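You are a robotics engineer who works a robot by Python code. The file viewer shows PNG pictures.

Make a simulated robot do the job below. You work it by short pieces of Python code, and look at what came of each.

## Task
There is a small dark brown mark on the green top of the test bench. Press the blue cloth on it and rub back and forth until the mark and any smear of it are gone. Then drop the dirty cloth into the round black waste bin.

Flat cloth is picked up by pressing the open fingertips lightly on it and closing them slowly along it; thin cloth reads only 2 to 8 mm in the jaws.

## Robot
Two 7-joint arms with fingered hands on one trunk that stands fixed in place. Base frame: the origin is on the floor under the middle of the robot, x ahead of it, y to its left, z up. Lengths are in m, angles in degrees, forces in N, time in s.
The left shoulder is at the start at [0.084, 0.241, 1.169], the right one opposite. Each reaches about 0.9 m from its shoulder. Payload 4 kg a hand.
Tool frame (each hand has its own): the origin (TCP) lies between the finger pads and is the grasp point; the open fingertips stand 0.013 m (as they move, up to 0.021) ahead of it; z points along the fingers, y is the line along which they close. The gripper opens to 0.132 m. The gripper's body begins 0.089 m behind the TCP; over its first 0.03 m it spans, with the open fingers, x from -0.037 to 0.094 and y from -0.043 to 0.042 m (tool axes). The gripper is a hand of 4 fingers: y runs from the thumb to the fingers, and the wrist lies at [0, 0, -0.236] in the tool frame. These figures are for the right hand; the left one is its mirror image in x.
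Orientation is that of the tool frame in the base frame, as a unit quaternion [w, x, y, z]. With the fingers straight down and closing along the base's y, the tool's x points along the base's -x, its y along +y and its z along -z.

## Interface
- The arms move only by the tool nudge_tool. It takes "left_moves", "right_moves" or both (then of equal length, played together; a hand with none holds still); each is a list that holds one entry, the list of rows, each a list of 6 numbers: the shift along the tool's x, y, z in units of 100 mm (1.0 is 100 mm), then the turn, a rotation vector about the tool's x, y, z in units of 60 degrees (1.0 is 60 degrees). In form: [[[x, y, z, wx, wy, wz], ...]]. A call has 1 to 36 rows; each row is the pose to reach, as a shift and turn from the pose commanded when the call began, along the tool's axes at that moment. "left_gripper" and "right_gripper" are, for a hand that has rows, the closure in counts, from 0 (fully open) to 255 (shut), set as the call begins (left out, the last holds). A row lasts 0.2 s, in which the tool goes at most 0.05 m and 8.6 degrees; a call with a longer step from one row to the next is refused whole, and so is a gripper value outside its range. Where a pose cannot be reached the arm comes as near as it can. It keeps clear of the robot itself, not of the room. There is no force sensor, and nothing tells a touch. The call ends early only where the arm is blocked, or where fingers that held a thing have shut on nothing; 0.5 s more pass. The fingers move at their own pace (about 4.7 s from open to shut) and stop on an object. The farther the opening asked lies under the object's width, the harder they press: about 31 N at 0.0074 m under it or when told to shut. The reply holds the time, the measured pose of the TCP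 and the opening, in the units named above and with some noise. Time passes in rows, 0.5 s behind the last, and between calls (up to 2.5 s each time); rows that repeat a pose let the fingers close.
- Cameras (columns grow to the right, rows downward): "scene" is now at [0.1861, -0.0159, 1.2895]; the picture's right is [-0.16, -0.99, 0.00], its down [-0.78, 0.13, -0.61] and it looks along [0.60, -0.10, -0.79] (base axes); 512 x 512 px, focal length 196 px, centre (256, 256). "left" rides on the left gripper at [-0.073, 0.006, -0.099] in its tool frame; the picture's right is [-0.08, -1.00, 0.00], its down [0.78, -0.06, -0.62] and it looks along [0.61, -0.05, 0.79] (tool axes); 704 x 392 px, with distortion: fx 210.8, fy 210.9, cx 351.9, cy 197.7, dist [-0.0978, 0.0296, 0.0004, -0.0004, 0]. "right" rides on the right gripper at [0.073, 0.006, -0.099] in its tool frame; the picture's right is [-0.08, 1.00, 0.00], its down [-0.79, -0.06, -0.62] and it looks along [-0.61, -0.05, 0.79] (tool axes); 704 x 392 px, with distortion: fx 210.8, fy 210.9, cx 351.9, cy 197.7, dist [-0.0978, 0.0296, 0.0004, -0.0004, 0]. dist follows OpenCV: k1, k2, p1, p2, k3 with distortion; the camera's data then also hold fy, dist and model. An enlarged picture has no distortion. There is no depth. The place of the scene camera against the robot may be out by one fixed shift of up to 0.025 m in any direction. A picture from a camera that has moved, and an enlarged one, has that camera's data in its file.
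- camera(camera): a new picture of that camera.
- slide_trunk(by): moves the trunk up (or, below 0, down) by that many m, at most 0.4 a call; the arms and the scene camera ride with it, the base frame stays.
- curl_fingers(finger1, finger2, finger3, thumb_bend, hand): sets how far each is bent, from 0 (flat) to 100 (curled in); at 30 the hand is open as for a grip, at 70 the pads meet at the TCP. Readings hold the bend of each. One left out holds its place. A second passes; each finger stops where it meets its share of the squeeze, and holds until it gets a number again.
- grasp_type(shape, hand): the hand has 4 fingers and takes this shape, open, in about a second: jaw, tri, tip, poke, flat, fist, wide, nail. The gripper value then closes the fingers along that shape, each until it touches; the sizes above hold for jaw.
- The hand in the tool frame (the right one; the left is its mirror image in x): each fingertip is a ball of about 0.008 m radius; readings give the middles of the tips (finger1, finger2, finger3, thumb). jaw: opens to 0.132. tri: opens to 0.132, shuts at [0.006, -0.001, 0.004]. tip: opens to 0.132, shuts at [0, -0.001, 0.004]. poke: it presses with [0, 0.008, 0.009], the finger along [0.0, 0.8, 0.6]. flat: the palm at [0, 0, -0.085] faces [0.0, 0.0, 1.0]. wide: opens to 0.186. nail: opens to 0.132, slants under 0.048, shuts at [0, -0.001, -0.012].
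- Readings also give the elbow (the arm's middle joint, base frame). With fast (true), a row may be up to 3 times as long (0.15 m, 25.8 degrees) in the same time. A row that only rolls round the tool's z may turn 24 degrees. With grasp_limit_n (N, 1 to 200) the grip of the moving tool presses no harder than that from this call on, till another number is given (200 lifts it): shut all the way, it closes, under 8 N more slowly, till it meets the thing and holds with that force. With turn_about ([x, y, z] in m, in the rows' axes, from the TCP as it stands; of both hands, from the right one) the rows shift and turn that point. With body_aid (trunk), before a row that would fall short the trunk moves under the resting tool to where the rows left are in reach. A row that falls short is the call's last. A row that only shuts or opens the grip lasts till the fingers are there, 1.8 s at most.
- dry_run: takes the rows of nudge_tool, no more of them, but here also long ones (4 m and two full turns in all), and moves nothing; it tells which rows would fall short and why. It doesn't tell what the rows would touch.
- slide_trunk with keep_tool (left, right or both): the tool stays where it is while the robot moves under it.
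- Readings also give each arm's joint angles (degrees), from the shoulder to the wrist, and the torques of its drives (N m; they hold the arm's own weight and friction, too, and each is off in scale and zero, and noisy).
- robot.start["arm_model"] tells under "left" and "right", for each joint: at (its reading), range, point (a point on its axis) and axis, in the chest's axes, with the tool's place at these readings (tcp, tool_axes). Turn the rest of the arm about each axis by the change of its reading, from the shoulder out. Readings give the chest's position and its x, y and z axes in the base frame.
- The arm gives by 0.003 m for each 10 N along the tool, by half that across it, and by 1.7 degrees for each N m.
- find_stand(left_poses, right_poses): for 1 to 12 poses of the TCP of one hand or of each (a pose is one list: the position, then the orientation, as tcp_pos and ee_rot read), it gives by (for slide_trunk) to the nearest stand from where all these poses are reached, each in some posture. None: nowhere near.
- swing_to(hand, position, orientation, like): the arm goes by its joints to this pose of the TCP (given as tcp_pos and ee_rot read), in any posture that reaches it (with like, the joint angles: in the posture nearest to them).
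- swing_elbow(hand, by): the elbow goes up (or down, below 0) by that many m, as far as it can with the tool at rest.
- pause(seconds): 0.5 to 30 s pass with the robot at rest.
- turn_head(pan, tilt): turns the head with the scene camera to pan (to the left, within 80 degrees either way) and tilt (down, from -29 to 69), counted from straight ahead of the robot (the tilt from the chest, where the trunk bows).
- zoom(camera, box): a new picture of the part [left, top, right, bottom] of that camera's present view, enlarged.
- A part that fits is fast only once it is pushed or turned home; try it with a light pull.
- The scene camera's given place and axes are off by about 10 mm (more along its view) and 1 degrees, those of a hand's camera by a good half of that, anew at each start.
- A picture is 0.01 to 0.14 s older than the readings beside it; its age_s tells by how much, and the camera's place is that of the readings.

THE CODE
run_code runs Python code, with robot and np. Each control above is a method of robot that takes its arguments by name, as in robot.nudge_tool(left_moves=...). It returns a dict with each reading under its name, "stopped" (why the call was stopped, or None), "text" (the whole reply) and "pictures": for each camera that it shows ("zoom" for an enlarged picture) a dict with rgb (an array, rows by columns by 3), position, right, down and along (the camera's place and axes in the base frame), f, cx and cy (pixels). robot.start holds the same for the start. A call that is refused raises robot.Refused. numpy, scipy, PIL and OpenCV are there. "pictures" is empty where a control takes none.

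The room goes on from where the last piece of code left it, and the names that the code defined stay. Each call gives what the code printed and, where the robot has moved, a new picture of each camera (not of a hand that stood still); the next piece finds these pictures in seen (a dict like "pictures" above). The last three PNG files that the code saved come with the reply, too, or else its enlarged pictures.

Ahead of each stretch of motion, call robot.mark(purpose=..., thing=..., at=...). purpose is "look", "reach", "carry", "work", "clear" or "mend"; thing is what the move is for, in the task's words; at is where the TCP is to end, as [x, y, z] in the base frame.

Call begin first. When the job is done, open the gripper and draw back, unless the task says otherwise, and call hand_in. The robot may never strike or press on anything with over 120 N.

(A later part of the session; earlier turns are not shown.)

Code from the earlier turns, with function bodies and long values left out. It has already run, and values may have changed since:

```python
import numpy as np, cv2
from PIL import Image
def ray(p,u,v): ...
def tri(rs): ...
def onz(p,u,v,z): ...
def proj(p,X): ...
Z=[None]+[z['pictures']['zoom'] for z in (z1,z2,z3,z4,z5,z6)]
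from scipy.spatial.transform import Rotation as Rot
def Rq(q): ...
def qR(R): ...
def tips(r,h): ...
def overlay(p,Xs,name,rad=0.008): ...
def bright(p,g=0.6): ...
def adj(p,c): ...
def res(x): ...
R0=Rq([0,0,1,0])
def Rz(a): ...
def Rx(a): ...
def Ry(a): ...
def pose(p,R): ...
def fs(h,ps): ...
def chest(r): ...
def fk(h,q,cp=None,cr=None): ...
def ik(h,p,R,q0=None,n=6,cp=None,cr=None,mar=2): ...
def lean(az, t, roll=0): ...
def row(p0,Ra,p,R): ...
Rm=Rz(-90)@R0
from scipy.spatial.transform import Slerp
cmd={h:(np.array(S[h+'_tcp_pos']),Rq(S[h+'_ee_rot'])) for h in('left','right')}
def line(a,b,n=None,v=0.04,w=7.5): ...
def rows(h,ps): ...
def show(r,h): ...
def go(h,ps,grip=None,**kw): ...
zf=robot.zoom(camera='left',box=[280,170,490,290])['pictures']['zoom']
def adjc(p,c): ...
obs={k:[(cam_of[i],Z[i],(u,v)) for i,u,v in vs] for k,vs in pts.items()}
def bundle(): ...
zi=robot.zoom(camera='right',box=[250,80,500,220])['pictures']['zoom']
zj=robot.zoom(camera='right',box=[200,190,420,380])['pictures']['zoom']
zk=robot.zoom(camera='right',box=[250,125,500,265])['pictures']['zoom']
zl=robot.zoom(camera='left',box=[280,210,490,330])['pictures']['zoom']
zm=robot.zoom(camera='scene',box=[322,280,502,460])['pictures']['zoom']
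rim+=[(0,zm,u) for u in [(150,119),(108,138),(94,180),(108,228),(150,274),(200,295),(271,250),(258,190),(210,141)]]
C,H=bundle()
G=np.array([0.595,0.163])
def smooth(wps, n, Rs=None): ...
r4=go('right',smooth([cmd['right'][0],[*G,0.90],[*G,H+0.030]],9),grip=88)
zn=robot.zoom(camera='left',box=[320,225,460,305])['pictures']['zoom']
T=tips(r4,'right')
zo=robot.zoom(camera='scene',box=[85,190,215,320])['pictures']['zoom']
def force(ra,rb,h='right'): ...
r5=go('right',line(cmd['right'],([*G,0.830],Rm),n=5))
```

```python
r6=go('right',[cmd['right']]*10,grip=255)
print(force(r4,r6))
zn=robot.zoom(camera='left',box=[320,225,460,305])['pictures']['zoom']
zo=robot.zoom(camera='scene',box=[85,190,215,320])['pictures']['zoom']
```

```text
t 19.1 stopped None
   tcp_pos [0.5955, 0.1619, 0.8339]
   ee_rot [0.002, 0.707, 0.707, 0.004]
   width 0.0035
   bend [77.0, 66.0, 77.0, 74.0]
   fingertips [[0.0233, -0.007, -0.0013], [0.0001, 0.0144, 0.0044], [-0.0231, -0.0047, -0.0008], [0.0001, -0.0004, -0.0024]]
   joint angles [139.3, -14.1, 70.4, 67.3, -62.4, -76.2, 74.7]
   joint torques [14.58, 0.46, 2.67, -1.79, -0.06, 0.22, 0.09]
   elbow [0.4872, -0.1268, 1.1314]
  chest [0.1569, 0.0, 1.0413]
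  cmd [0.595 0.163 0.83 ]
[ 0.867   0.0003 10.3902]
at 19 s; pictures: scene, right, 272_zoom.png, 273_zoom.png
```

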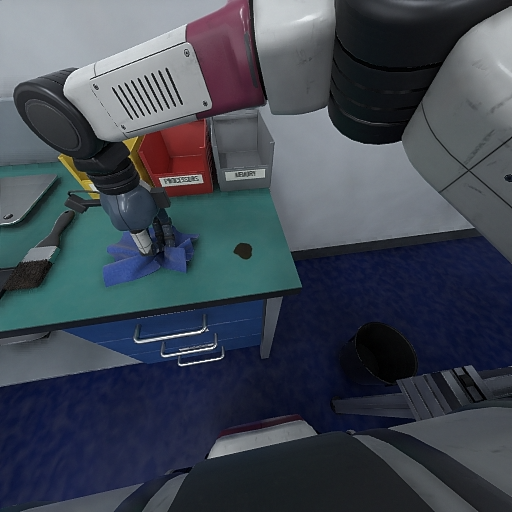

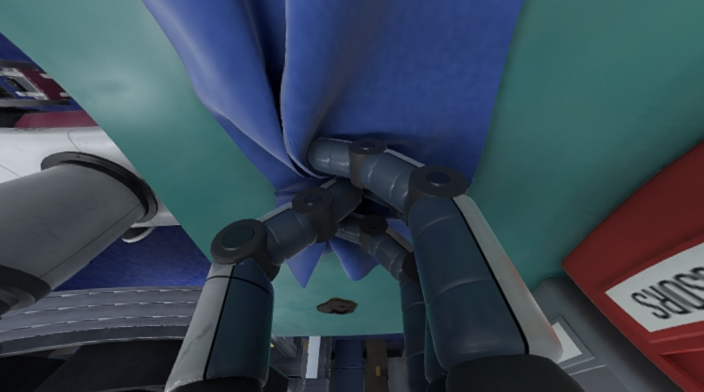

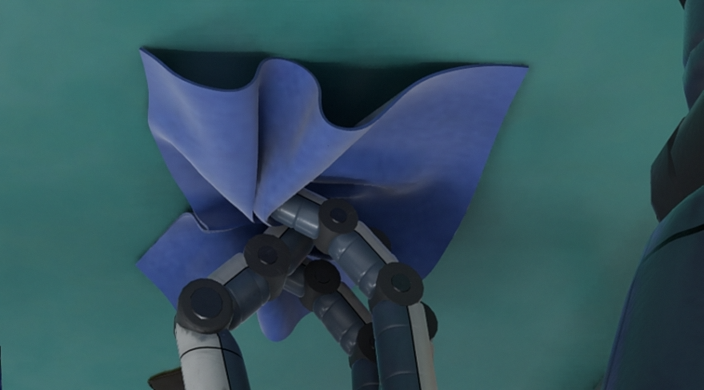

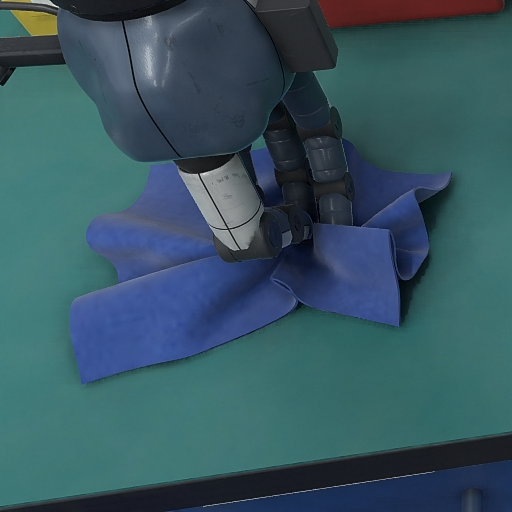

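```python
zp=robot.zoom(camera='right',box=[260,120,450,260])['pictures']['zoom']
overlay(adjc(bright(zp,0.55),C[2]),tips(r6,'right'),'a.png')
zq=robot.zoom(camera='left',box=[350,250,410,295])['pictures']['zoom']
Image.fromarray(bright(zq,0.55)['rgb']).save('b.png')
zq=robot.zoom(camera='scene',box=[135,225,190,275])['pictures']['zoom']
Image.fromarray(bright(zq,0.55)['rgb']).save('c.png')
print(r6['text'])
```

```text
a.png [278.6313 100.8631]
a.png [400.4434 183.8864]
a.png [317.4243 286.1164]
a.png [327.7529 208.2235]
time_s: 19.1
left_tcp_pos: [0.5188, 0.4588, 0.9631]
left_ee_rot: [-0.001, 0.708, -0.706, -0.002]
left_width: 0.132
left_shape: jaw
left_bend: [30.0, 30.0, 30.0, 30.0]
left_fingertips: [[-0.0229, 0.074, 0.0045], [0.0005, 0.0741, 0.0046], [0.0231, 0.074, 0.0047], [-0.0003, -0.0757, 0.0037]]
left_joint angles: [169.5, 79.3, 62.8, 107.2, 105.0, 108.7, 28.4]
left_joint torques: [7.69, -10.86, 7.7, -2.17, -0.26, 0.11, 0.18]
left_elbow: [0.2446, 0.5766, 1.0891]
right_tcp_pos: [0.5955, 0.1619, 0.8339]
right_ee_rot: [0.002, 0.707, 0.707, 0.004]
right_width: 0.0035
right_shape: jaw
right_bend: [77.0, 66.0, 77.0, 74.0]
right_fingertips: [[0.0233, -0.007, -0.0013], [0.0001, 0.0144, 0.0044], [-0.0231, -0.0047, -0.0008], [0.0001, -0.0004, -0.0024]]
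right_joint angles: [139.3, -14.1, 70.4, 67.3, -62.4, -76.2, 74.7]
right_joint torques: [14.58, 0.46, 2.67, -1.79, -0.06, 0.22, 0.09]
right_elbow: [0.4872, -0.1268, 1.1314]
right joints allow a turn about the tool's z of: [20.0, -250.0]
trunk travel left (down, up): [-0.052, 0.299]
chest position: [0.1569, 0.0, 1.0413]
chest axes: [[0.8708, 0.0002, -0.4916], [0.0, 1.0, 0.0003], [0.4916, -0.0003, 0.8708]]
head pan, tilt: [-9.3, 52.5]
at 19 s; pictures: a.png, b.png, c.png
```

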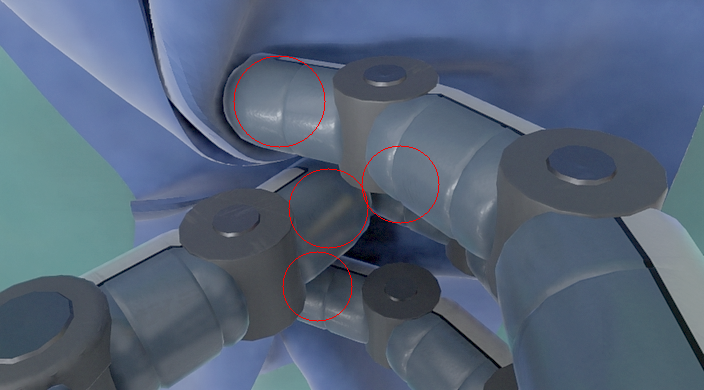

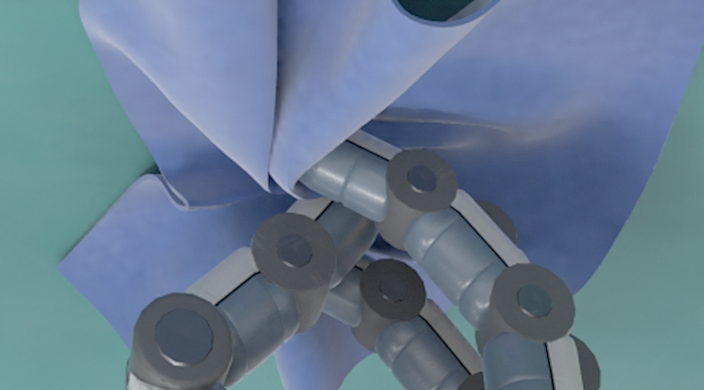

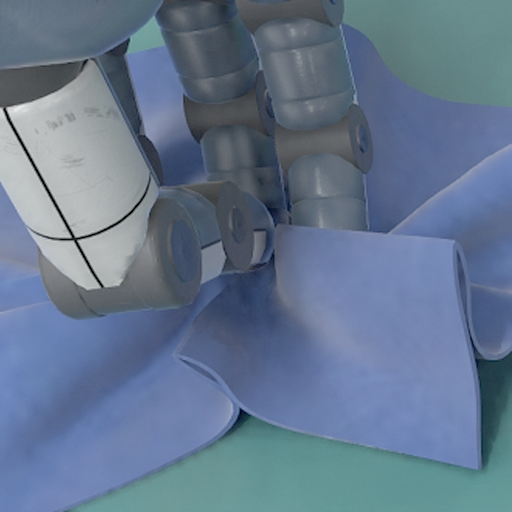

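```python
robot.mark(purpose='carry',thing='blue cloth',at=[0.566,-0.01,0.84])
r7=go('right',smooth([cmd['right'][0],[*G,0.88],[0.588,0.125,0.90]],8))
zn=robot.zoom(camera='left',box=[300,215,480,345])['pictures']['zoom']
zo=robot.zoom(camera='scene',box=[85,160,265,320])['pictures']['zoom']
```

```text
t 21.4 stopped None
   tcp_pos [0.5877, 0.126, 0.9]
   ee_rot [0.0, 0.707, 0.707, -0.001]
   width 0.0
   bend [79.0, 63.0, 79.0, 84.0]
   fingertips [[0.0225, -0.0125, -0.0019], [0.0001, 0.017, 0.0094], [-0.0229, -0.0107, -0.0024], [0.0, 0.006, -0.0033]]
   joint angles [145.0, -6.5, 75.1, 74.8, -60.5, -81.0, 75.4]
   joint torques [19.45, 1.32, 5.15, -4.91, 0.06, -0.21, 0.08]
   elbow [0.4833, -0.1746, 1.167]
  chest [0.158, 0.0001, 1.0395]
  cmd [0.588 0.125 0.9  ]
at 22 s; pictures: scene, right, 279_zoom.png, 280_zoom.png
```

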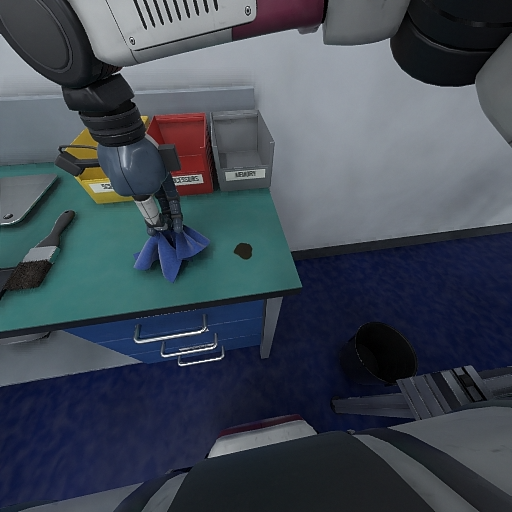

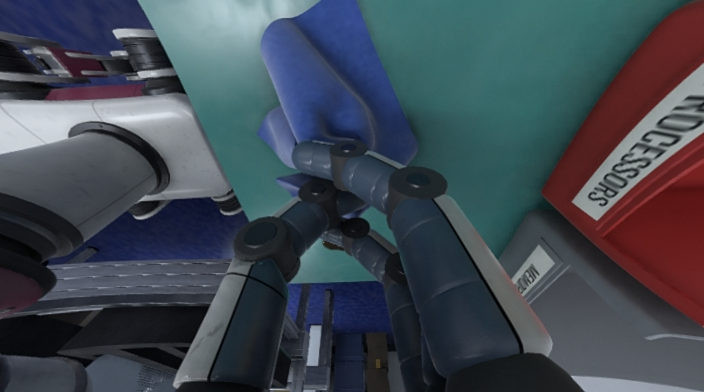

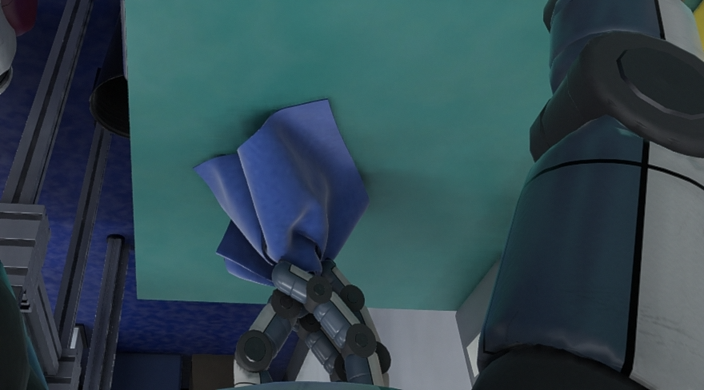

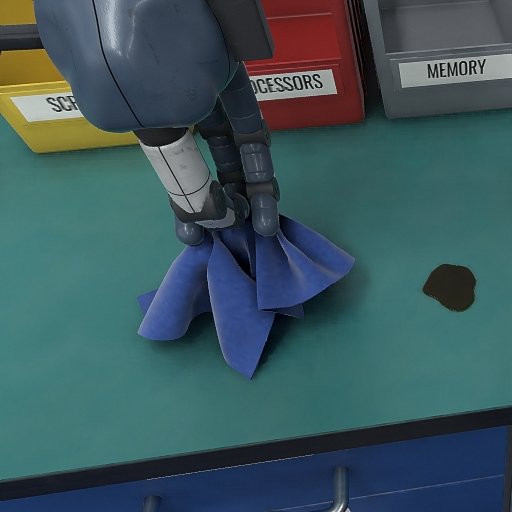

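```python
M=np.array([0.563,-0.0106])
robot.mark(purpose='carry',thing='blue cloth',at=[0.563,-0.011,0.836])
r8=go('right',smooth([cmd['right'][0],[0.578,0.06,0.935],[*M,0.95],[*M,0.89],[*M,0.836]],14))
print(force(r4,r8))
def looks():
    a=robot.zoom(camera='left',box=[300,255,440,335])['pictures']['zoom']
    b=robot.zoom(camera='scene',box=[175,185,305,315])['pictures']['zoom']
    return a,b
looks();
```

```text
t 26.0 stopped None
   tcp_pos [0.5636, -0.0103, 0.841]
   ee_rot [0.003, 0.707, 0.707, 0.004]
   width 0.0
   bend [80.0, 62.0, 80.0, 93.0]
   fingertips [[0.023, -0.0151, -0.0033], [-0.0001, 0.0187, 0.0108], [-0.0232, -0.015, -0.003], [0.0004, 0.0065, -0.0005]]
   joint angles [144.9, 15.5, 68.5, 104.4, -69.1, -71.2, 80.9]
   joint torques [11.9, -1.85, 2.23, -1.25, -0.11, 0.35, 0.05]
   elbow [0.4866, -0.3054, 1.1673]
  chest [0.1551, -0.0006, 1.0412]
  cmd [ 0.563  -0.0106  0.836 ]
[ 2.2747 -5.1761 16.8638]
at 26 s; pictures: scene, right, 283_zoom.png, 284_zoom.png
```

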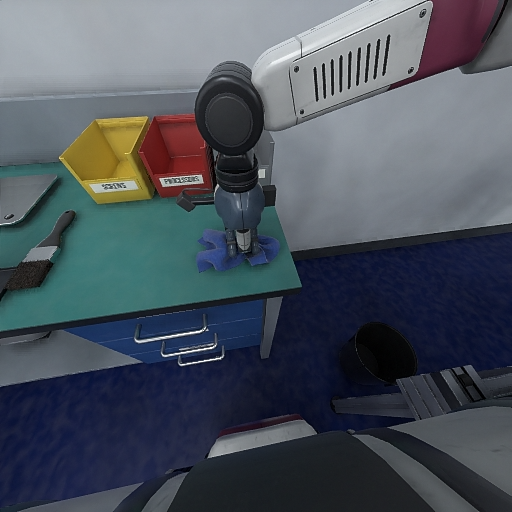

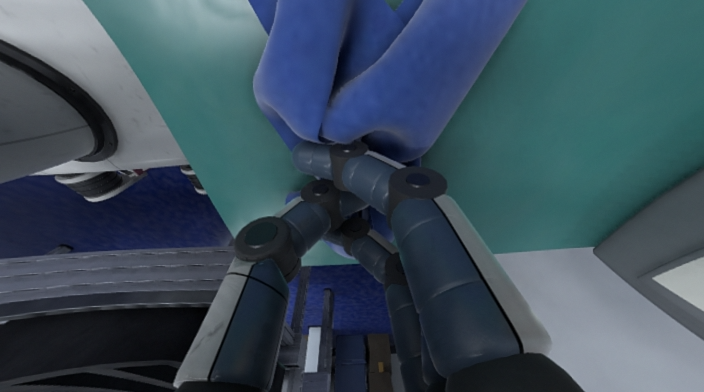

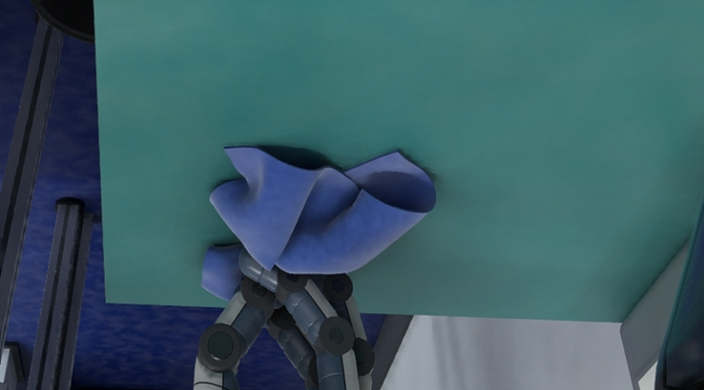

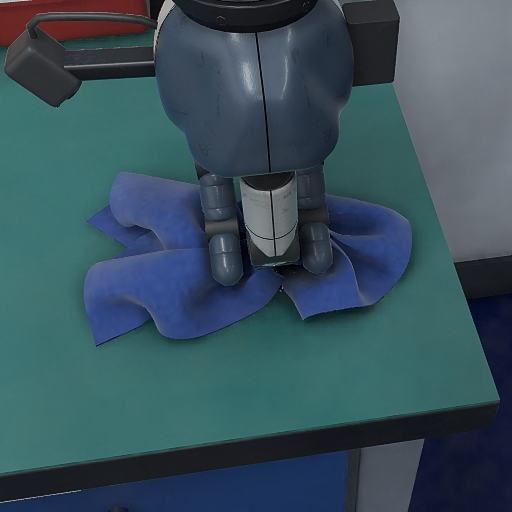

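```python
def rub(pts,n=4,z=0.8375):
    ps=[];a=cmd['right']
    for p in pts:
        b=(np.array([p[0],p[1],z]),Rm);d=np.linalg.norm(b[0]-a[0])
        ps+=line(a,b,n=n if d>0.05 else max(2,n-1));a=b
    return ps
y0=-0.0106
robot.mark(purpose='work',thing='dark brown mark',at=[0.60,-0.028,0.8375])
r9=go('right',rub([(0.60,y0),(0.522,y0),(0.60,y0+0.008),(0.522,y0+0.016),(0.60,y0+0.016),(0.522,y0+0.004),(0.60,y0-0.006),(0.522,y0-0.014),(0.60,y0-0.017)]))
print(force(r4,r9));looks();
```

```text
t 33.3 stopped None
   tcp_pos [0.5977, -0.0285, 0.8398]
   ee_rot [-0.001, 0.706, 0.708, 0.001]
   width 0.0
   bend [80.0, 62.0, 80.0, 92.0]
   fingertips [[0.023, -0.0151, -0.0033], [0.0002, 0.0176, 0.0116], [-0.0232, -0.015, -0.003], [-0.0004, 0.0056, -0.002]]
   joint angles [143.6, 16.9, 67.5, 98.8, -68.3, -72.7, 73.7]
   joint torques [16.91, -0.47, 3.05, -5.23, -1.51, 0.21, 0.14]
   elbow [0.4874, -0.3142, 1.1587]
  chest [0.1553, -0.0005, 1.041]
  cmd [ 0.6    -0.0276  0.8375]
[-5.4489 -4.074   9.1165]
at 33 s; pictures: scene, right, 287_zoom.png, 288_zoom.png
```

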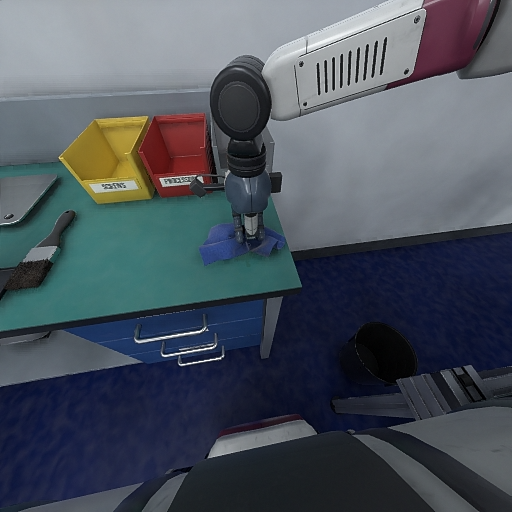

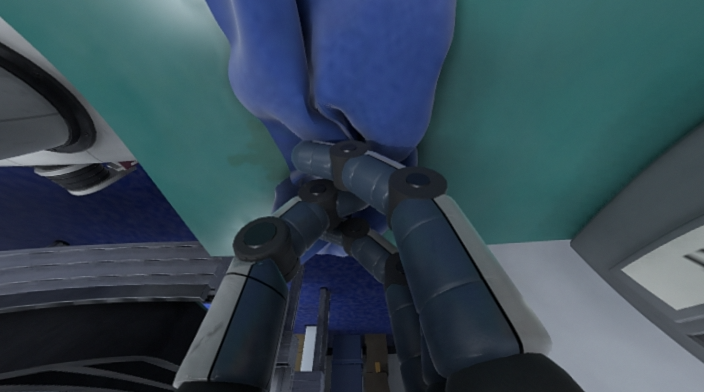

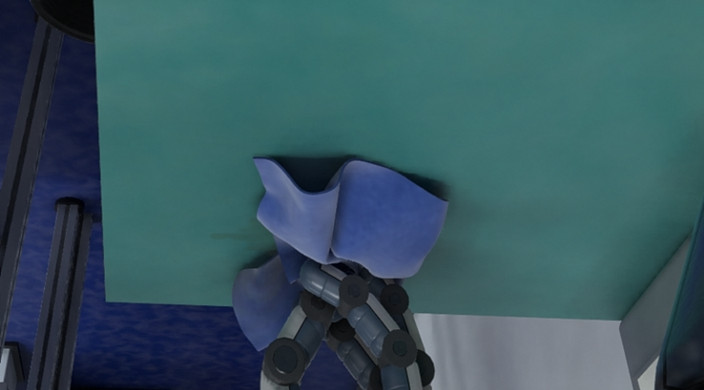

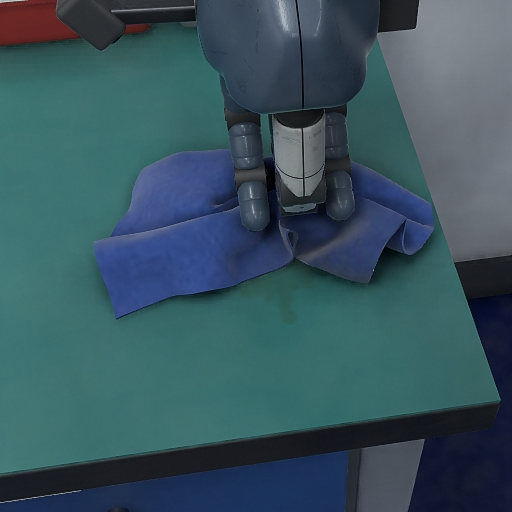

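```python
def topdown(p,x0=0.46,x1=0.70,y0=-0.12,y1=0.12,n=600):
    xs=np.linspace(x1,x0,n);ys=np.linspace(y1,y0,n);X,Y=np.meshgrid(xs,ys,indexing='ij')
    D=np.stack([X,Y,np.full_like(X,H)],-1)-p['position'];w=D@p['along']
    u=(p['cx']+p['f']*(D@p['right'])/w).astype(np.float32);v=(p['cy']+p['f']*(D@p['down'])/w).astype(np.float32)
    im=cv2.remap(np.ascontiguousarray(p['rgb']),u,v,cv2.INTER_LINEAR)
    f=cv2.GaussianBlur(im.astype(np.float32),(0,0),2.5)+1
    q=f[...,2]/f[...,1];g=(f[...,1]>f[...,0]*1.3)&(f[...,1]>f[...,2]);m=np.median(q[g])
    e=np.clip(160+(q-m)*1200,0,255).astype(np.uint8);e=np.dstack([e]*3)
    for I in(im,e):
        for a in np.arange(0.48,x1,0.02):
            r=int((x1-a)/(x1-x0)*n);cv2.line(I,(0,r),(8,r),(255,0,0));cv2.putText(I,'%.2f'%a,(10,r+4),0,0.35,(255,0,0))
        for a in np.arange(-0.1,y1,0.02):
            c=int((y1-a)/(y1-y0)*n);cv2.line(I,(c,0),(c,8),(255,0,0));cv2.putText(I,'%.2f'%a,(c-14,20),0,0.35,(255,0,0))
    return np.hstack([im,e])
def smear(name='a.png'):
    b=robot.zoom(camera='scene',box=[175,185,305,315])['pictures']['zoom']
    Image.fromarray(topdown(adjc(b,C[0]))).save(name);return b
smear()
zr=robot.zoom(camera='right',box=[130,60,480,260])['pictures']['zoom']
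Image.fromarray(topdown(adjc(zr,C[2]))).save('b.png')
```

```text
at 33 s; pictures: a.png, b.png
```

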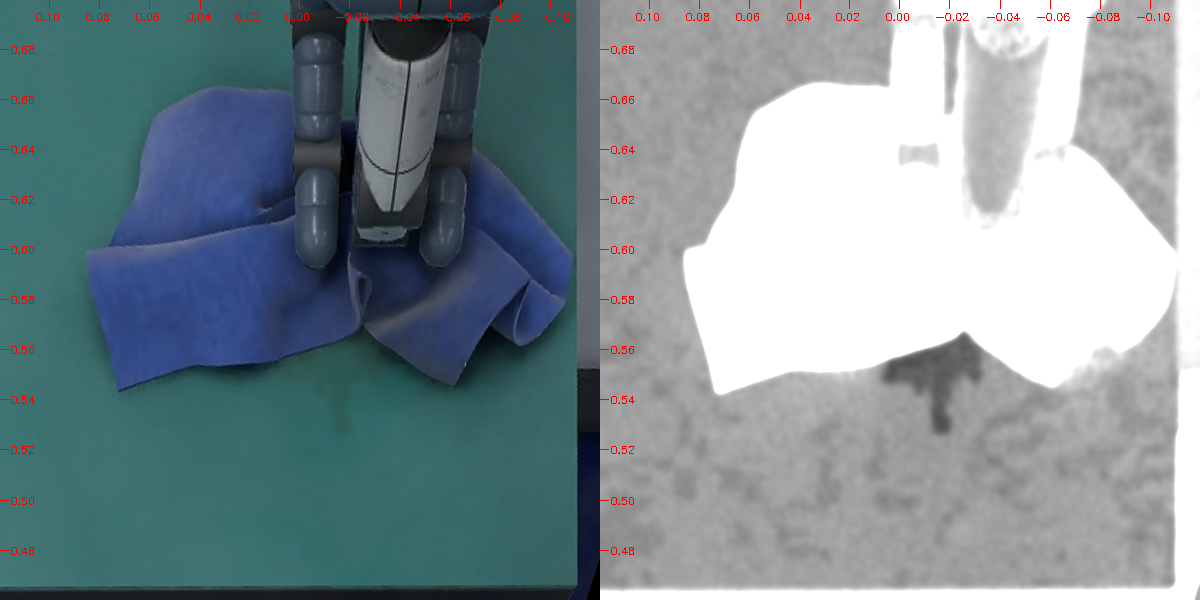

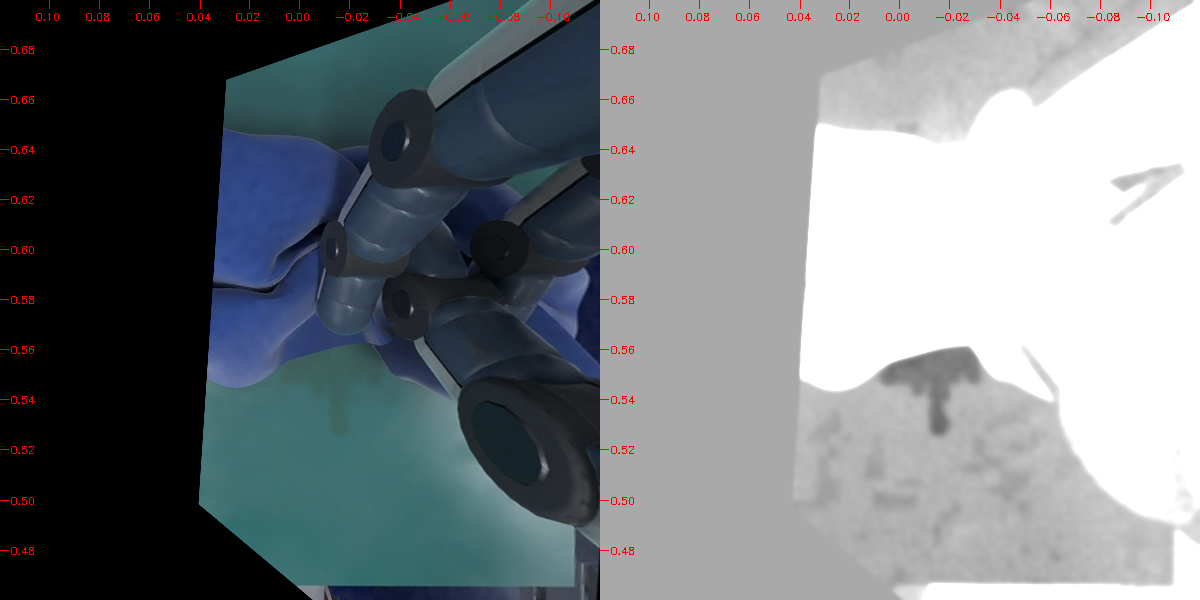

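```python
robot.mark(purpose='work',thing='dark brown mark and its smear',at=[0.665,-0.012,0.837])
r10=go('right',rub([(0.505,-0.030),(0.61,-0.024),(0.505,-0.018),(0.61,-0.014),(0.505,-0.010),(0.61,-0.004),(0.505,0.002),(0.61,0.008),(0.505,0.006)],z=0.837))
if r10['stopped'] is None:
    ps=rub([(0.61,-0.002),(0.505,-0.010),(0.61,-0.020),(0.505,-0.028),(0.61,-0.028),(0.505,-0.016)],z=0.837)
    ps+=line(ps[-1],([0.665,-0.012,0.837],Rm),n=6)
    r11=go('right',ps);print(force(r4,r11))
smear();
```

```text
t 41.0 stopped None
   tcp_pos [0.5088, 0.0069, 0.8407]
   ee_rot [0.006, 0.707, 0.707, 0.008]
   width 0.0
   bend [80.0, 60.0, 80.0, 95.0]
   fingertips [[0.023, -0.0151, -0.0033], [-0.0005, 0.0219, 0.0106], [-0.0232, -0.015, -0.003], [-0.0004, 0.0093, -0.0026]]
   joint angles [147.5, 13.4, 69.6, 113.4, -69.6, -68.2, 91.2]
   joint torques [11.9, -1.74, 3.48, 1.34, 1.84, -0.09, 0.03]
   elbow [0.4808, -0.2925, 1.1826]
  chest [0.159, -0.0002, 1.0419]
  cmd [0.505 0.006 0.837]
t 47.5 stopped None
   tcp_pos [0.6629, -0.0122, 0.841]
   ee_rot [0.001, 0.707, 0.708, 0.0]
   width 0.0
   bend [80.0, 61.0, 80.0, 93.0]
   fingertips [[0.023, -0.0151, -0.0033], [0.0003, 0.0189, 0.011], [-0.0232, -0.015, -0.003], [-0.0003, 0.0071, -0.003]]
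   joint angles [139.6, 10.8, 67.9, 81.1, -66.9, -76.3, 63.5]
   joint torques [18.87, 0.23, 3.18, -4.58, -1.07, 0.52, 0.13]
   elbow [0.5001, -0.2777, 1.14]
  chest [0.1563, 0.0003, 1.0415]
  cmd [ 0.665 -0.012  0.837]
[-3.6269 -2.0198  4.1134]
at 48 s; pictures: scene, right, a.png
```

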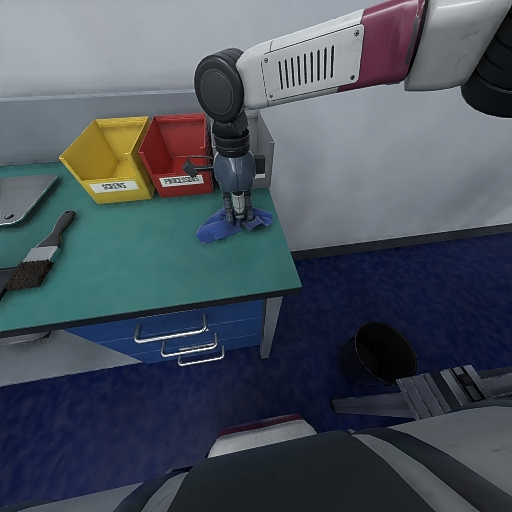

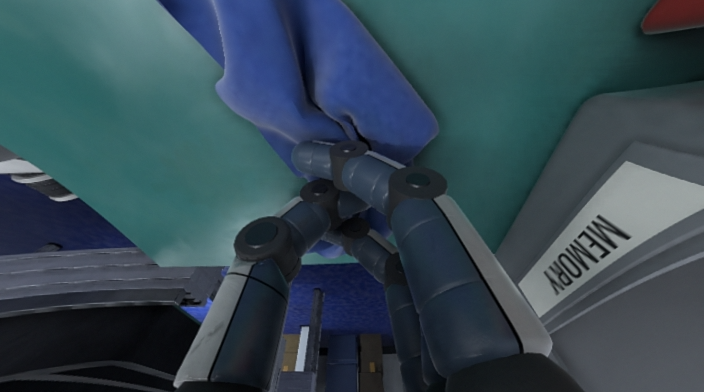

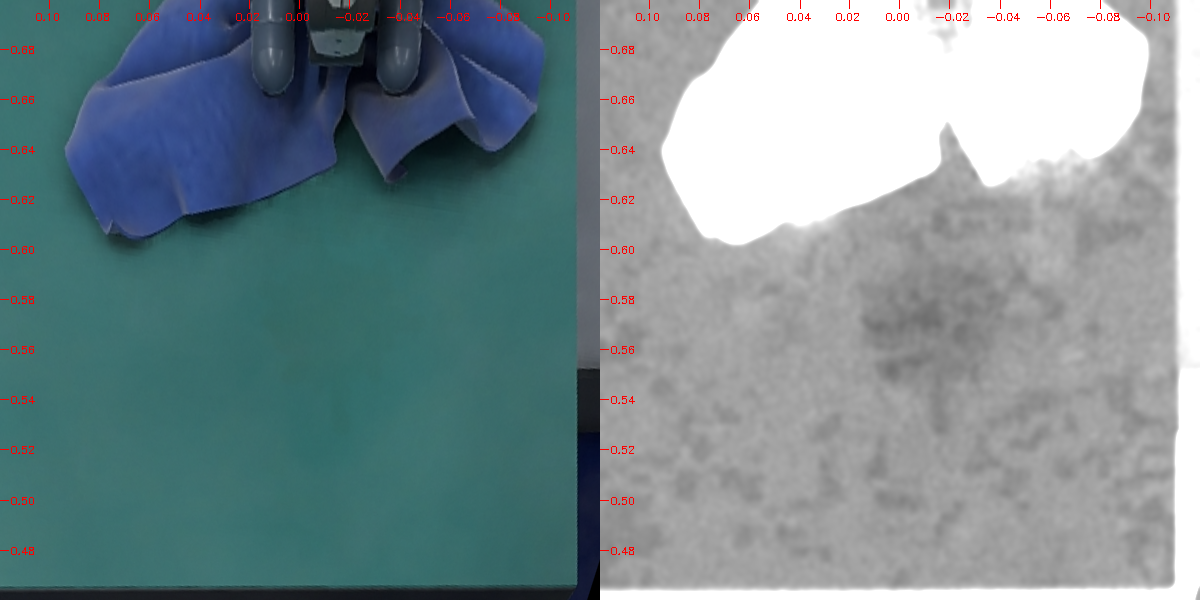

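```python
def avgzoom(cam,box,n=5):
    ps=[robot.zoom(camera=cam,box=box)['pictures']['zoom'] for _ in range(n)]
    p=dict(ps[0]);p['rgb']=np.mean([q['rgb'] for q in ps],0).round().astype(np.uint8);return p
pre=avgzoom('scene',[175,185,305,315]);Image.fromarray(topdown(adjc(pre,C[0]))).save('b.png')
robot.mark(purpose='work',thing='smear of the mark',at=[0.665,-0.010,0.8365])
r12=go('right',line(cmd['right'],([0.515,0.012,0.8365],Rm),n=6)+[], ) if False else None
a=(np.array([0.515,0.012,0.8365]),Rm);ps=line(cmd['right'],a,n=6)
for p in [(0.60,0.014),(0.515,0.008),(0.60,0.004),(0.515,-0.002),(0.60,-0.008),(0.505,-0.015),(0.60,-0.020)]:
    b=(np.array([*p,0.8365]),Rm);ps+=line(a,b,n=4);a=b
r12=go('right',ps)
if r12['stopped'] is None:
    ps=rub([(0.515,-0.030),(0.60,-0.036),(0.515,-0.022),(0.60,-0.010),(0.515,0.002),(0.60,0.008),(0.515,-0.002)],z=0.8365)
    ps+=line(ps[-1],([0.665,-0.010,0.8365],Rm),n=6)
    r13=go('right',ps)
post=avgzoom('scene',[175,185,305,315]);Image.fromarray(topdown(adjc(post,C[0]))).save('a.png')
```

```text
t 54.9 stopped None
   tcp_pos [0.5984, -0.0177, 0.8413]
   ee_rot [0.001, 0.707, 0.708, 0.002]
   width 0.0
   bend [80.0, 61.0, 80.0, 93.0]
   fingertips [[0.023, -0.0151, -0.0033], [0.0003, 0.0189, 0.011], [-0.0232, -0.015, -0.003], [-0.0005, 0.0093, -0.0027]]
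   joint angles [143.9, 15.4, 67.1, 97.8, -67.7, -72.2, 73.9]
   joint torques [16.18, -0.19, 1.84, -3.95, -1.04, 0.05, 0.14]
   elbow [0.4891, -0.305, 1.1586]
  chest [0.1564, 0.0005, 1.0413]
  cmd [ 0.6    -0.02    0.8365]
t 62.0 stopped None
   tcp_pos [0.6619, -0.0105, 0.8418]
   ee_rot [-0.001, 0.707, 0.708, 0.0]
   width 0.0
   bend [80.0, 61.0, 80.0, 93.0]
   fingertips [[0.023, -0.0151, -0.0033], [0.0003, 0.0189, 0.011], [-0.0232, -0.015, -0.003], [0.0003, 0.0073, -0.0032]]
   joint angles [140.2, 10.2, 67.1, 80.7, -65.9, -75.8, 63.1]
   joint torques [17.71, 1.05, 1.49, -4.96, -1.57, 0.41, 0.11]
   elbow [0.5035, -0.273, 1.1414]
  chest [0.1564, 0.0005, 1.041]
  cmd [ 0.665  -0.01    0.8365]
at 62 s; pictures: scene, b.png, a.png
```

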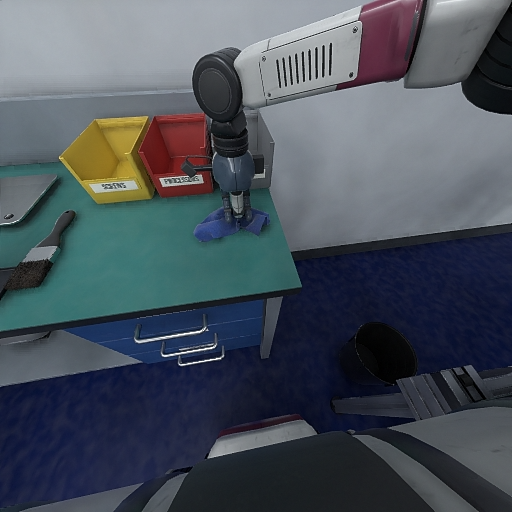

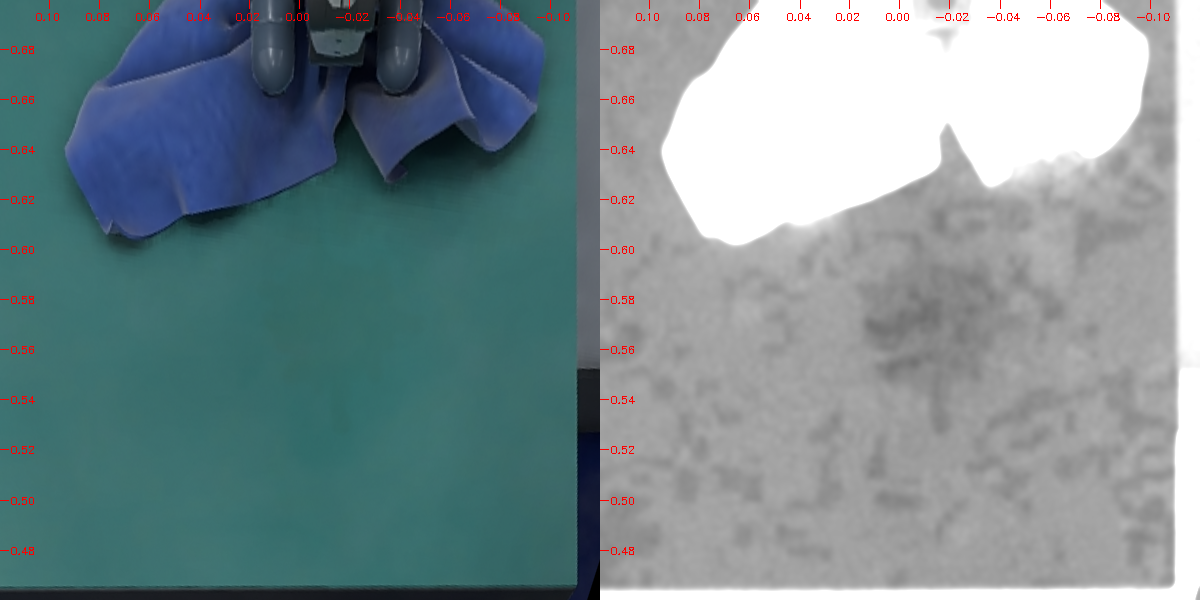

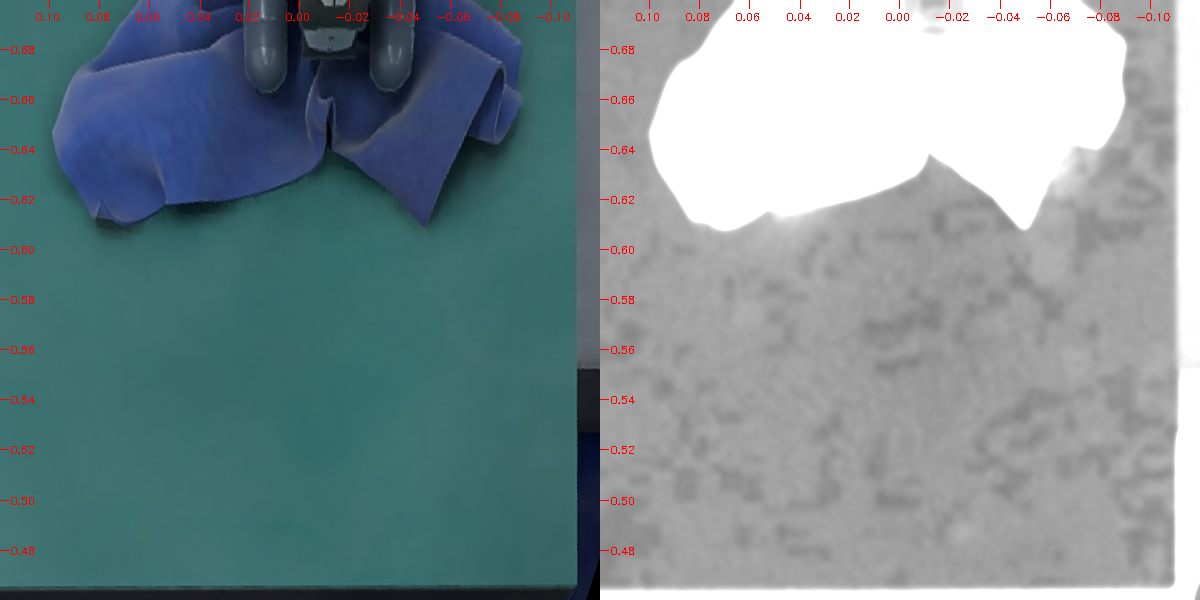

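```python
print('rail low corner',tri([ray(adjc(zm,C[0]),211,284),ray(adjc(zf,C[1]),51,287),ray(adjc(zl,C[1]),33,238),ray(adjc(zk,C[2]),75,327),ray(adjc(zj,C[2]),305,52)]))
print('rail top corner',tri([ray(adjc(zm,C[0]),402,246),ray(adjc(zj,C[2]),300,130)]),tri([ray(adjc(zm,C[0]),425,243),ray(adjc(Z[2],C[0]),384,268)]))
def ony(p,u,v,y):
    o,d=ray(p,u,v);return o+d*(y-o[1])/d[1]
for u in [(367,213),(366,258),(340,258)]: print('far rail',ony(adjc(zj,C[2]),*u,-0.97))
print('belt near',ony(adjc(zj,C[2]),268,121,-0.46))
zs=robot.zoom(camera='right',box=[0,230,330,392])['pictures']['zoom'];Image.fromarray(bright(zs)['rgb']).save('a.png')
zt=robot.zoom(camera='scene',box=[330,270,512,452])['pictures']['zoom'];Image.fromarray(bright(zt)['rgb']).save('b.png')
B=np.array([0.405,-0.547])
CP,CR=chest(r13)
for yaw in (-90,-135,-180):
  for z in (0.6,0.5,0.45):
    Rb=Rz(yaw)@R0
    e,q=ik('right',np.r_[B,z],Rb,q0=np.array([100,40,30,60,-60,-30,70.]),n=2);P=fk('right',q)[2]
    print(yaw,z,robot.dry_run(right_moves=rows('right',[([0.65,-0.02,0.95],Rm),([0.57,-0.3,0.94],Rz((yaw-90)/2)@R0),([0.47,-0.52,0.8],Rb),([*B,z],Rb)]))['text'][:200].split('\n')[0],round(e,3),q.round(),P[3])
```

```text
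rail low corner (array([ 0.2992, -0.321 ,  0.6171]), [0.0012, 0.002, 0.0032, 0.0014, 0.0042])
rail top corner (array([ 0.3011, -0.3805,  0.7419]), [0.0024, 0.0024]) (array([ 0.2997, -0.4055,  0.7302]), [0.0006, 0.0006])
far rail [ 0.2918 -0.97    0.6032]
far rail [ 0.305 -0.97   0.721]
far rail [ 0.2355 -0.97    0.7188]
belt near [ 0.194  -0.46    0.6609]
-90 0.6 every row is in reach 0.0 [ 138.  102.   40.  110. -106.  -62.   13.] [ 0.1295 -0.5801  0.992 ]
-90 0.5 every row is in reach 0.0 [135.  73.   8.  97. -95. -22.  24.] [ 0.2845 -0.567   1.0301]
-90 0.45 every row is in reach 0.0 [119.  61.   9.  88. -82.  -9.  21.] [ 0.3452 -0.5378  0.9987]
-135 0.6 every row is in reach 0.0 [ 149.  106.   33.  110. -108.  -67.   56.] [ 0.1177 -0.5751  0.97  ]
-135 0.5 every row is in reach 0.0 [136.  66.  -0.  97. -89. -15.  70.] [ 0.3187 -0.5531  1.0425]
-135 0.45 every row is in reach 0.0 [119.  58.   5.  88. -73.  -6.  61.] [ 0.359  -0.5296  1.0007]
-180 0.6 every row is in reach 0.0 [160.  50. -28. 110. -43.  -7.  77.] [ 0.3493 -0.5133  1.1478]
-180 0.5 every row is in reach 0.0 [135.  56.  -8.  97. -72.  -5. 105.] [ 0.3619 -0.5287  1.051 ]
-180 0.45 every row is in reach 0.0 [120.  55.   3.  88. -57.  -3.  92.] [ 0.3698 -0.5226  1.0016]
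at 62 s; pictures: scene, a.png, b.png
```

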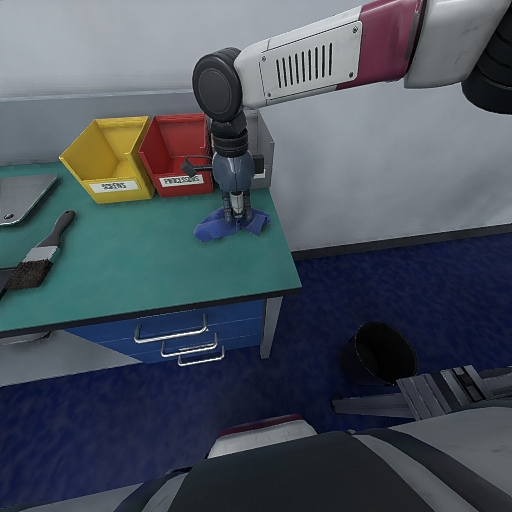

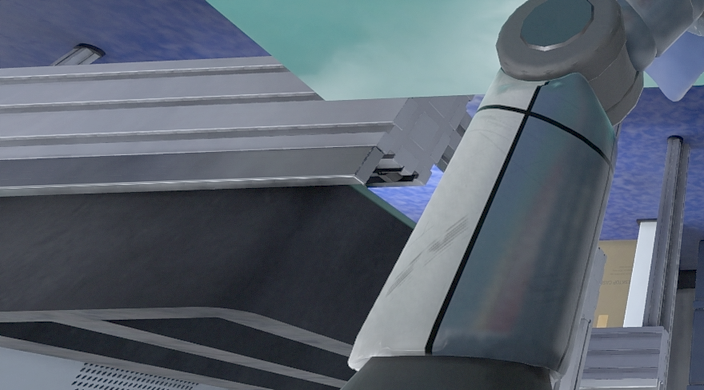

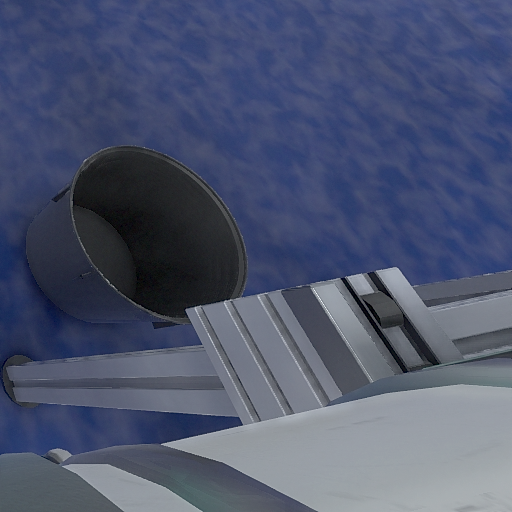

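```python
robot.mark(purpose='carry',thing='dirty cloth to the waste bin',at=[0.405,-0.547,0.48])
ps=smooth([cmd['right'][0],[0.665,-0.01,0.95],[0.655,-0.02,0.995],[0.60,-0.22,0.97]],13,Rs=[Rm,Rz(-115)@R0])
d=robot.dry_run(right_moves=rows('right',ps))['text'];print(d)
if d.startswith('every'):
    r14=go('right',ps)
    post=avgzoom('scene',[165,175,315,325]);Image.fromarray(topdown(adjc(post,C[0]),x1=0.78,y1=0.2)).save('a.png')
    Image.fromarray(topdown(adjc(zi,C[2]),x1=0.78,y1=0.2)).save('b.png')
    Image.fromarray(robot.zoom(camera='scene',box=[280,80,480,280])['pictures']['zoom']['rgb']).save('c.png')
```

```text
every row is in reach
right fingertips at the last pose, as now bent (base frame): [[0.596, -0.193, 0.972], [0.618, -0.228, 0.958], [0.577, -0.235, 0.972], [0.608, -0.224, 0.972]]
t 65.3 stopped None
   tcp_pos [0.6004, -0.2197, 0.9702]
   ee_rot [0.001, 0.844, 0.536, -0.002]
   width 0.0
   bend [80.0, 60.0, 80.0, 95.0]
   fingertips [[0.023, -0.0151, -0.0033], [0.0, 0.02, 0.0123], [-0.0232, -0.015, -0.003], [0.0001, 0.0093, -0.0033]]
   joint angles [156.6, 44.2, 69.9, 102.7, -63.2, -91.6, 79.3]
   joint torques [16.82, -4.16, 5.51, -4.28, -0.01, -0.04, 0.07]
   elbow [0.3938, -0.4584, 1.1842]
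  chest [0.1579, 0.0003, 1.0406]
  cmd [ 0.6  -0.22  0.97]
at 66 s; pictures: scene, right, a.png, b.png, c.png
```

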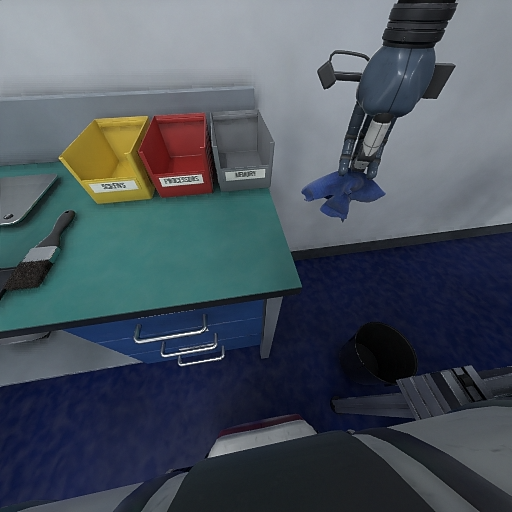

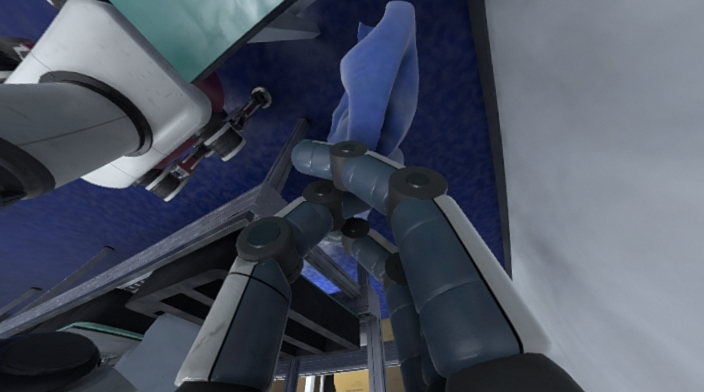

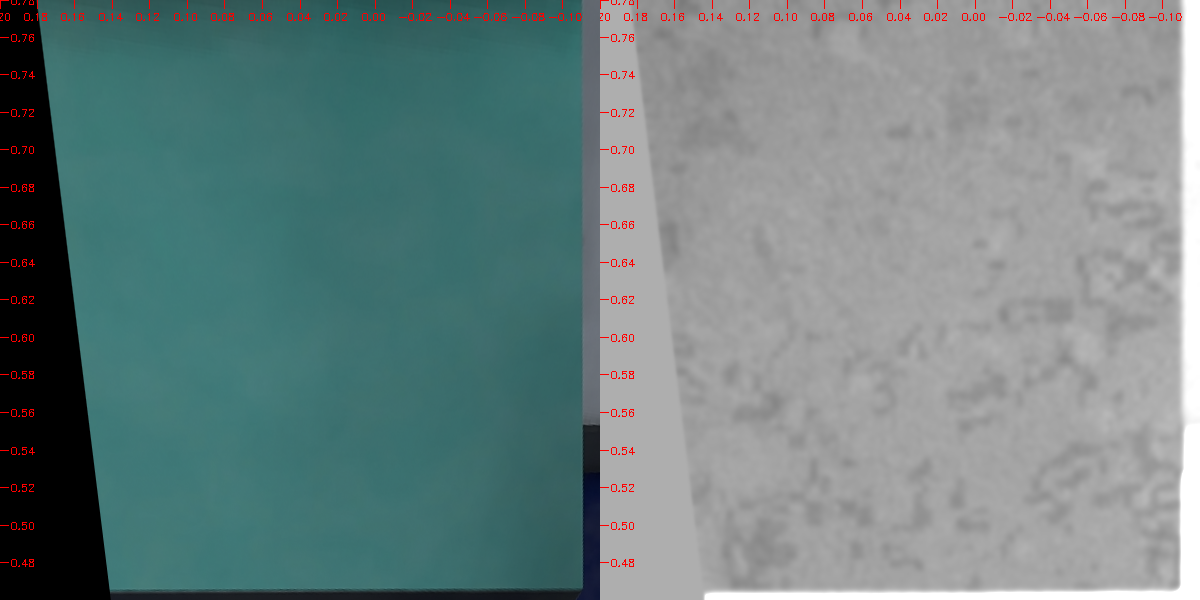

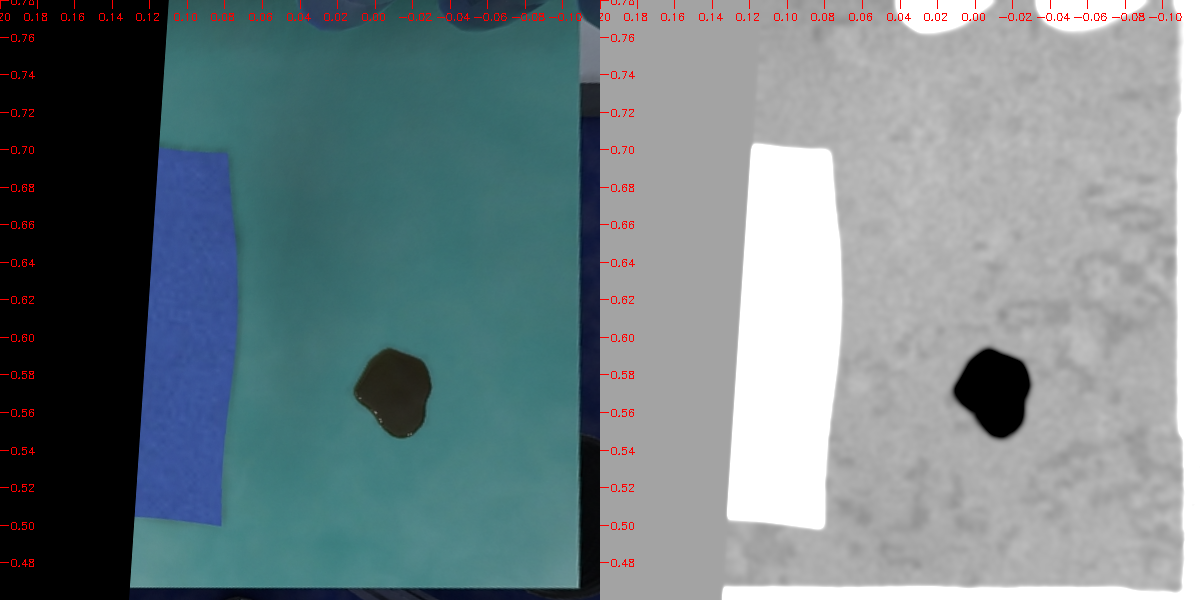

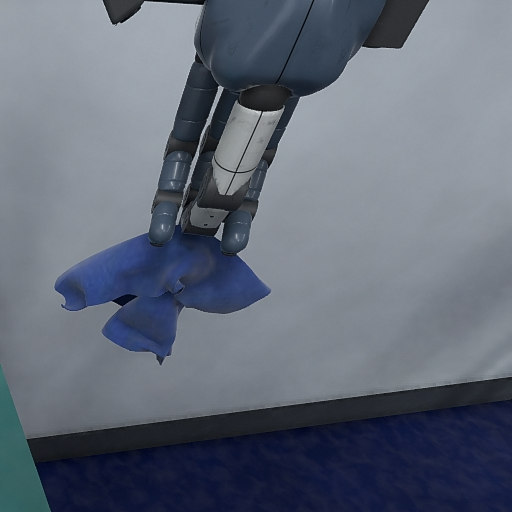

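```python
for z in (0.62,0.68): print('crossbar',onz(adjc(zt,C[0]),415,287,z),onz(adjc(zt,C[0]),511,271,z))
Rb=Rz(-150)@R0
ps=smooth([cmd['right'][0],[0.56,-0.42,0.95],[0.44,-0.55,0.88],[0.41,-0.552,0.68]],19,Rs=[cmd['right'][1],Rb])
d=robot.dry_run(right_moves=rows('right',ps))['text'];print(d)
if d.startswith('every'):
    r15=go('right',ps)
```

```text
crossbar [ 0.285  -0.5153  0.62  ] [ 0.2828 -0.6044  0.62  ]
crossbar [ 0.2865 -0.4564  0.68  ] [ 0.2846 -0.5354  0.68  ]
every row is in reach
right fingertips at the last pose, as now bent (base frame): [[0.422, -0.528, 0.682], [0.42, -0.569, 0.667], [0.383, -0.551, 0.682], [0.414, -0.56, 0.682]]
t 70.6 stopped None
   tcp_pos [0.4108, -0.5506, 0.6796]
   ee_rot [-0.001, 0.966, 0.259, 0.0]
   width 0.0
   bend [80.0, 60.0, 80.0, 95.0]
   fingertips [[0.023, -0.0151, -0.0033], [0.0, 0.02, 0.0123], [-0.0232, -0.015, -0.003], [0.0001, 0.0093, -0.0033]]
   joint angles [138.9, 108.4, 55.3, 114.9, -102.3, -78.2, 69.6]
   joint torques [3.29, -4.81, 6.18, 1.67, -0.18, 0.0, 0.11]
   elbow [0.1039, -0.5792, 0.9893]
  chest [0.158, 0.0002, 1.0406]
  cmd [ 0.41  -0.552  0.68 ]
at 71 s; pictures: scene, right
```

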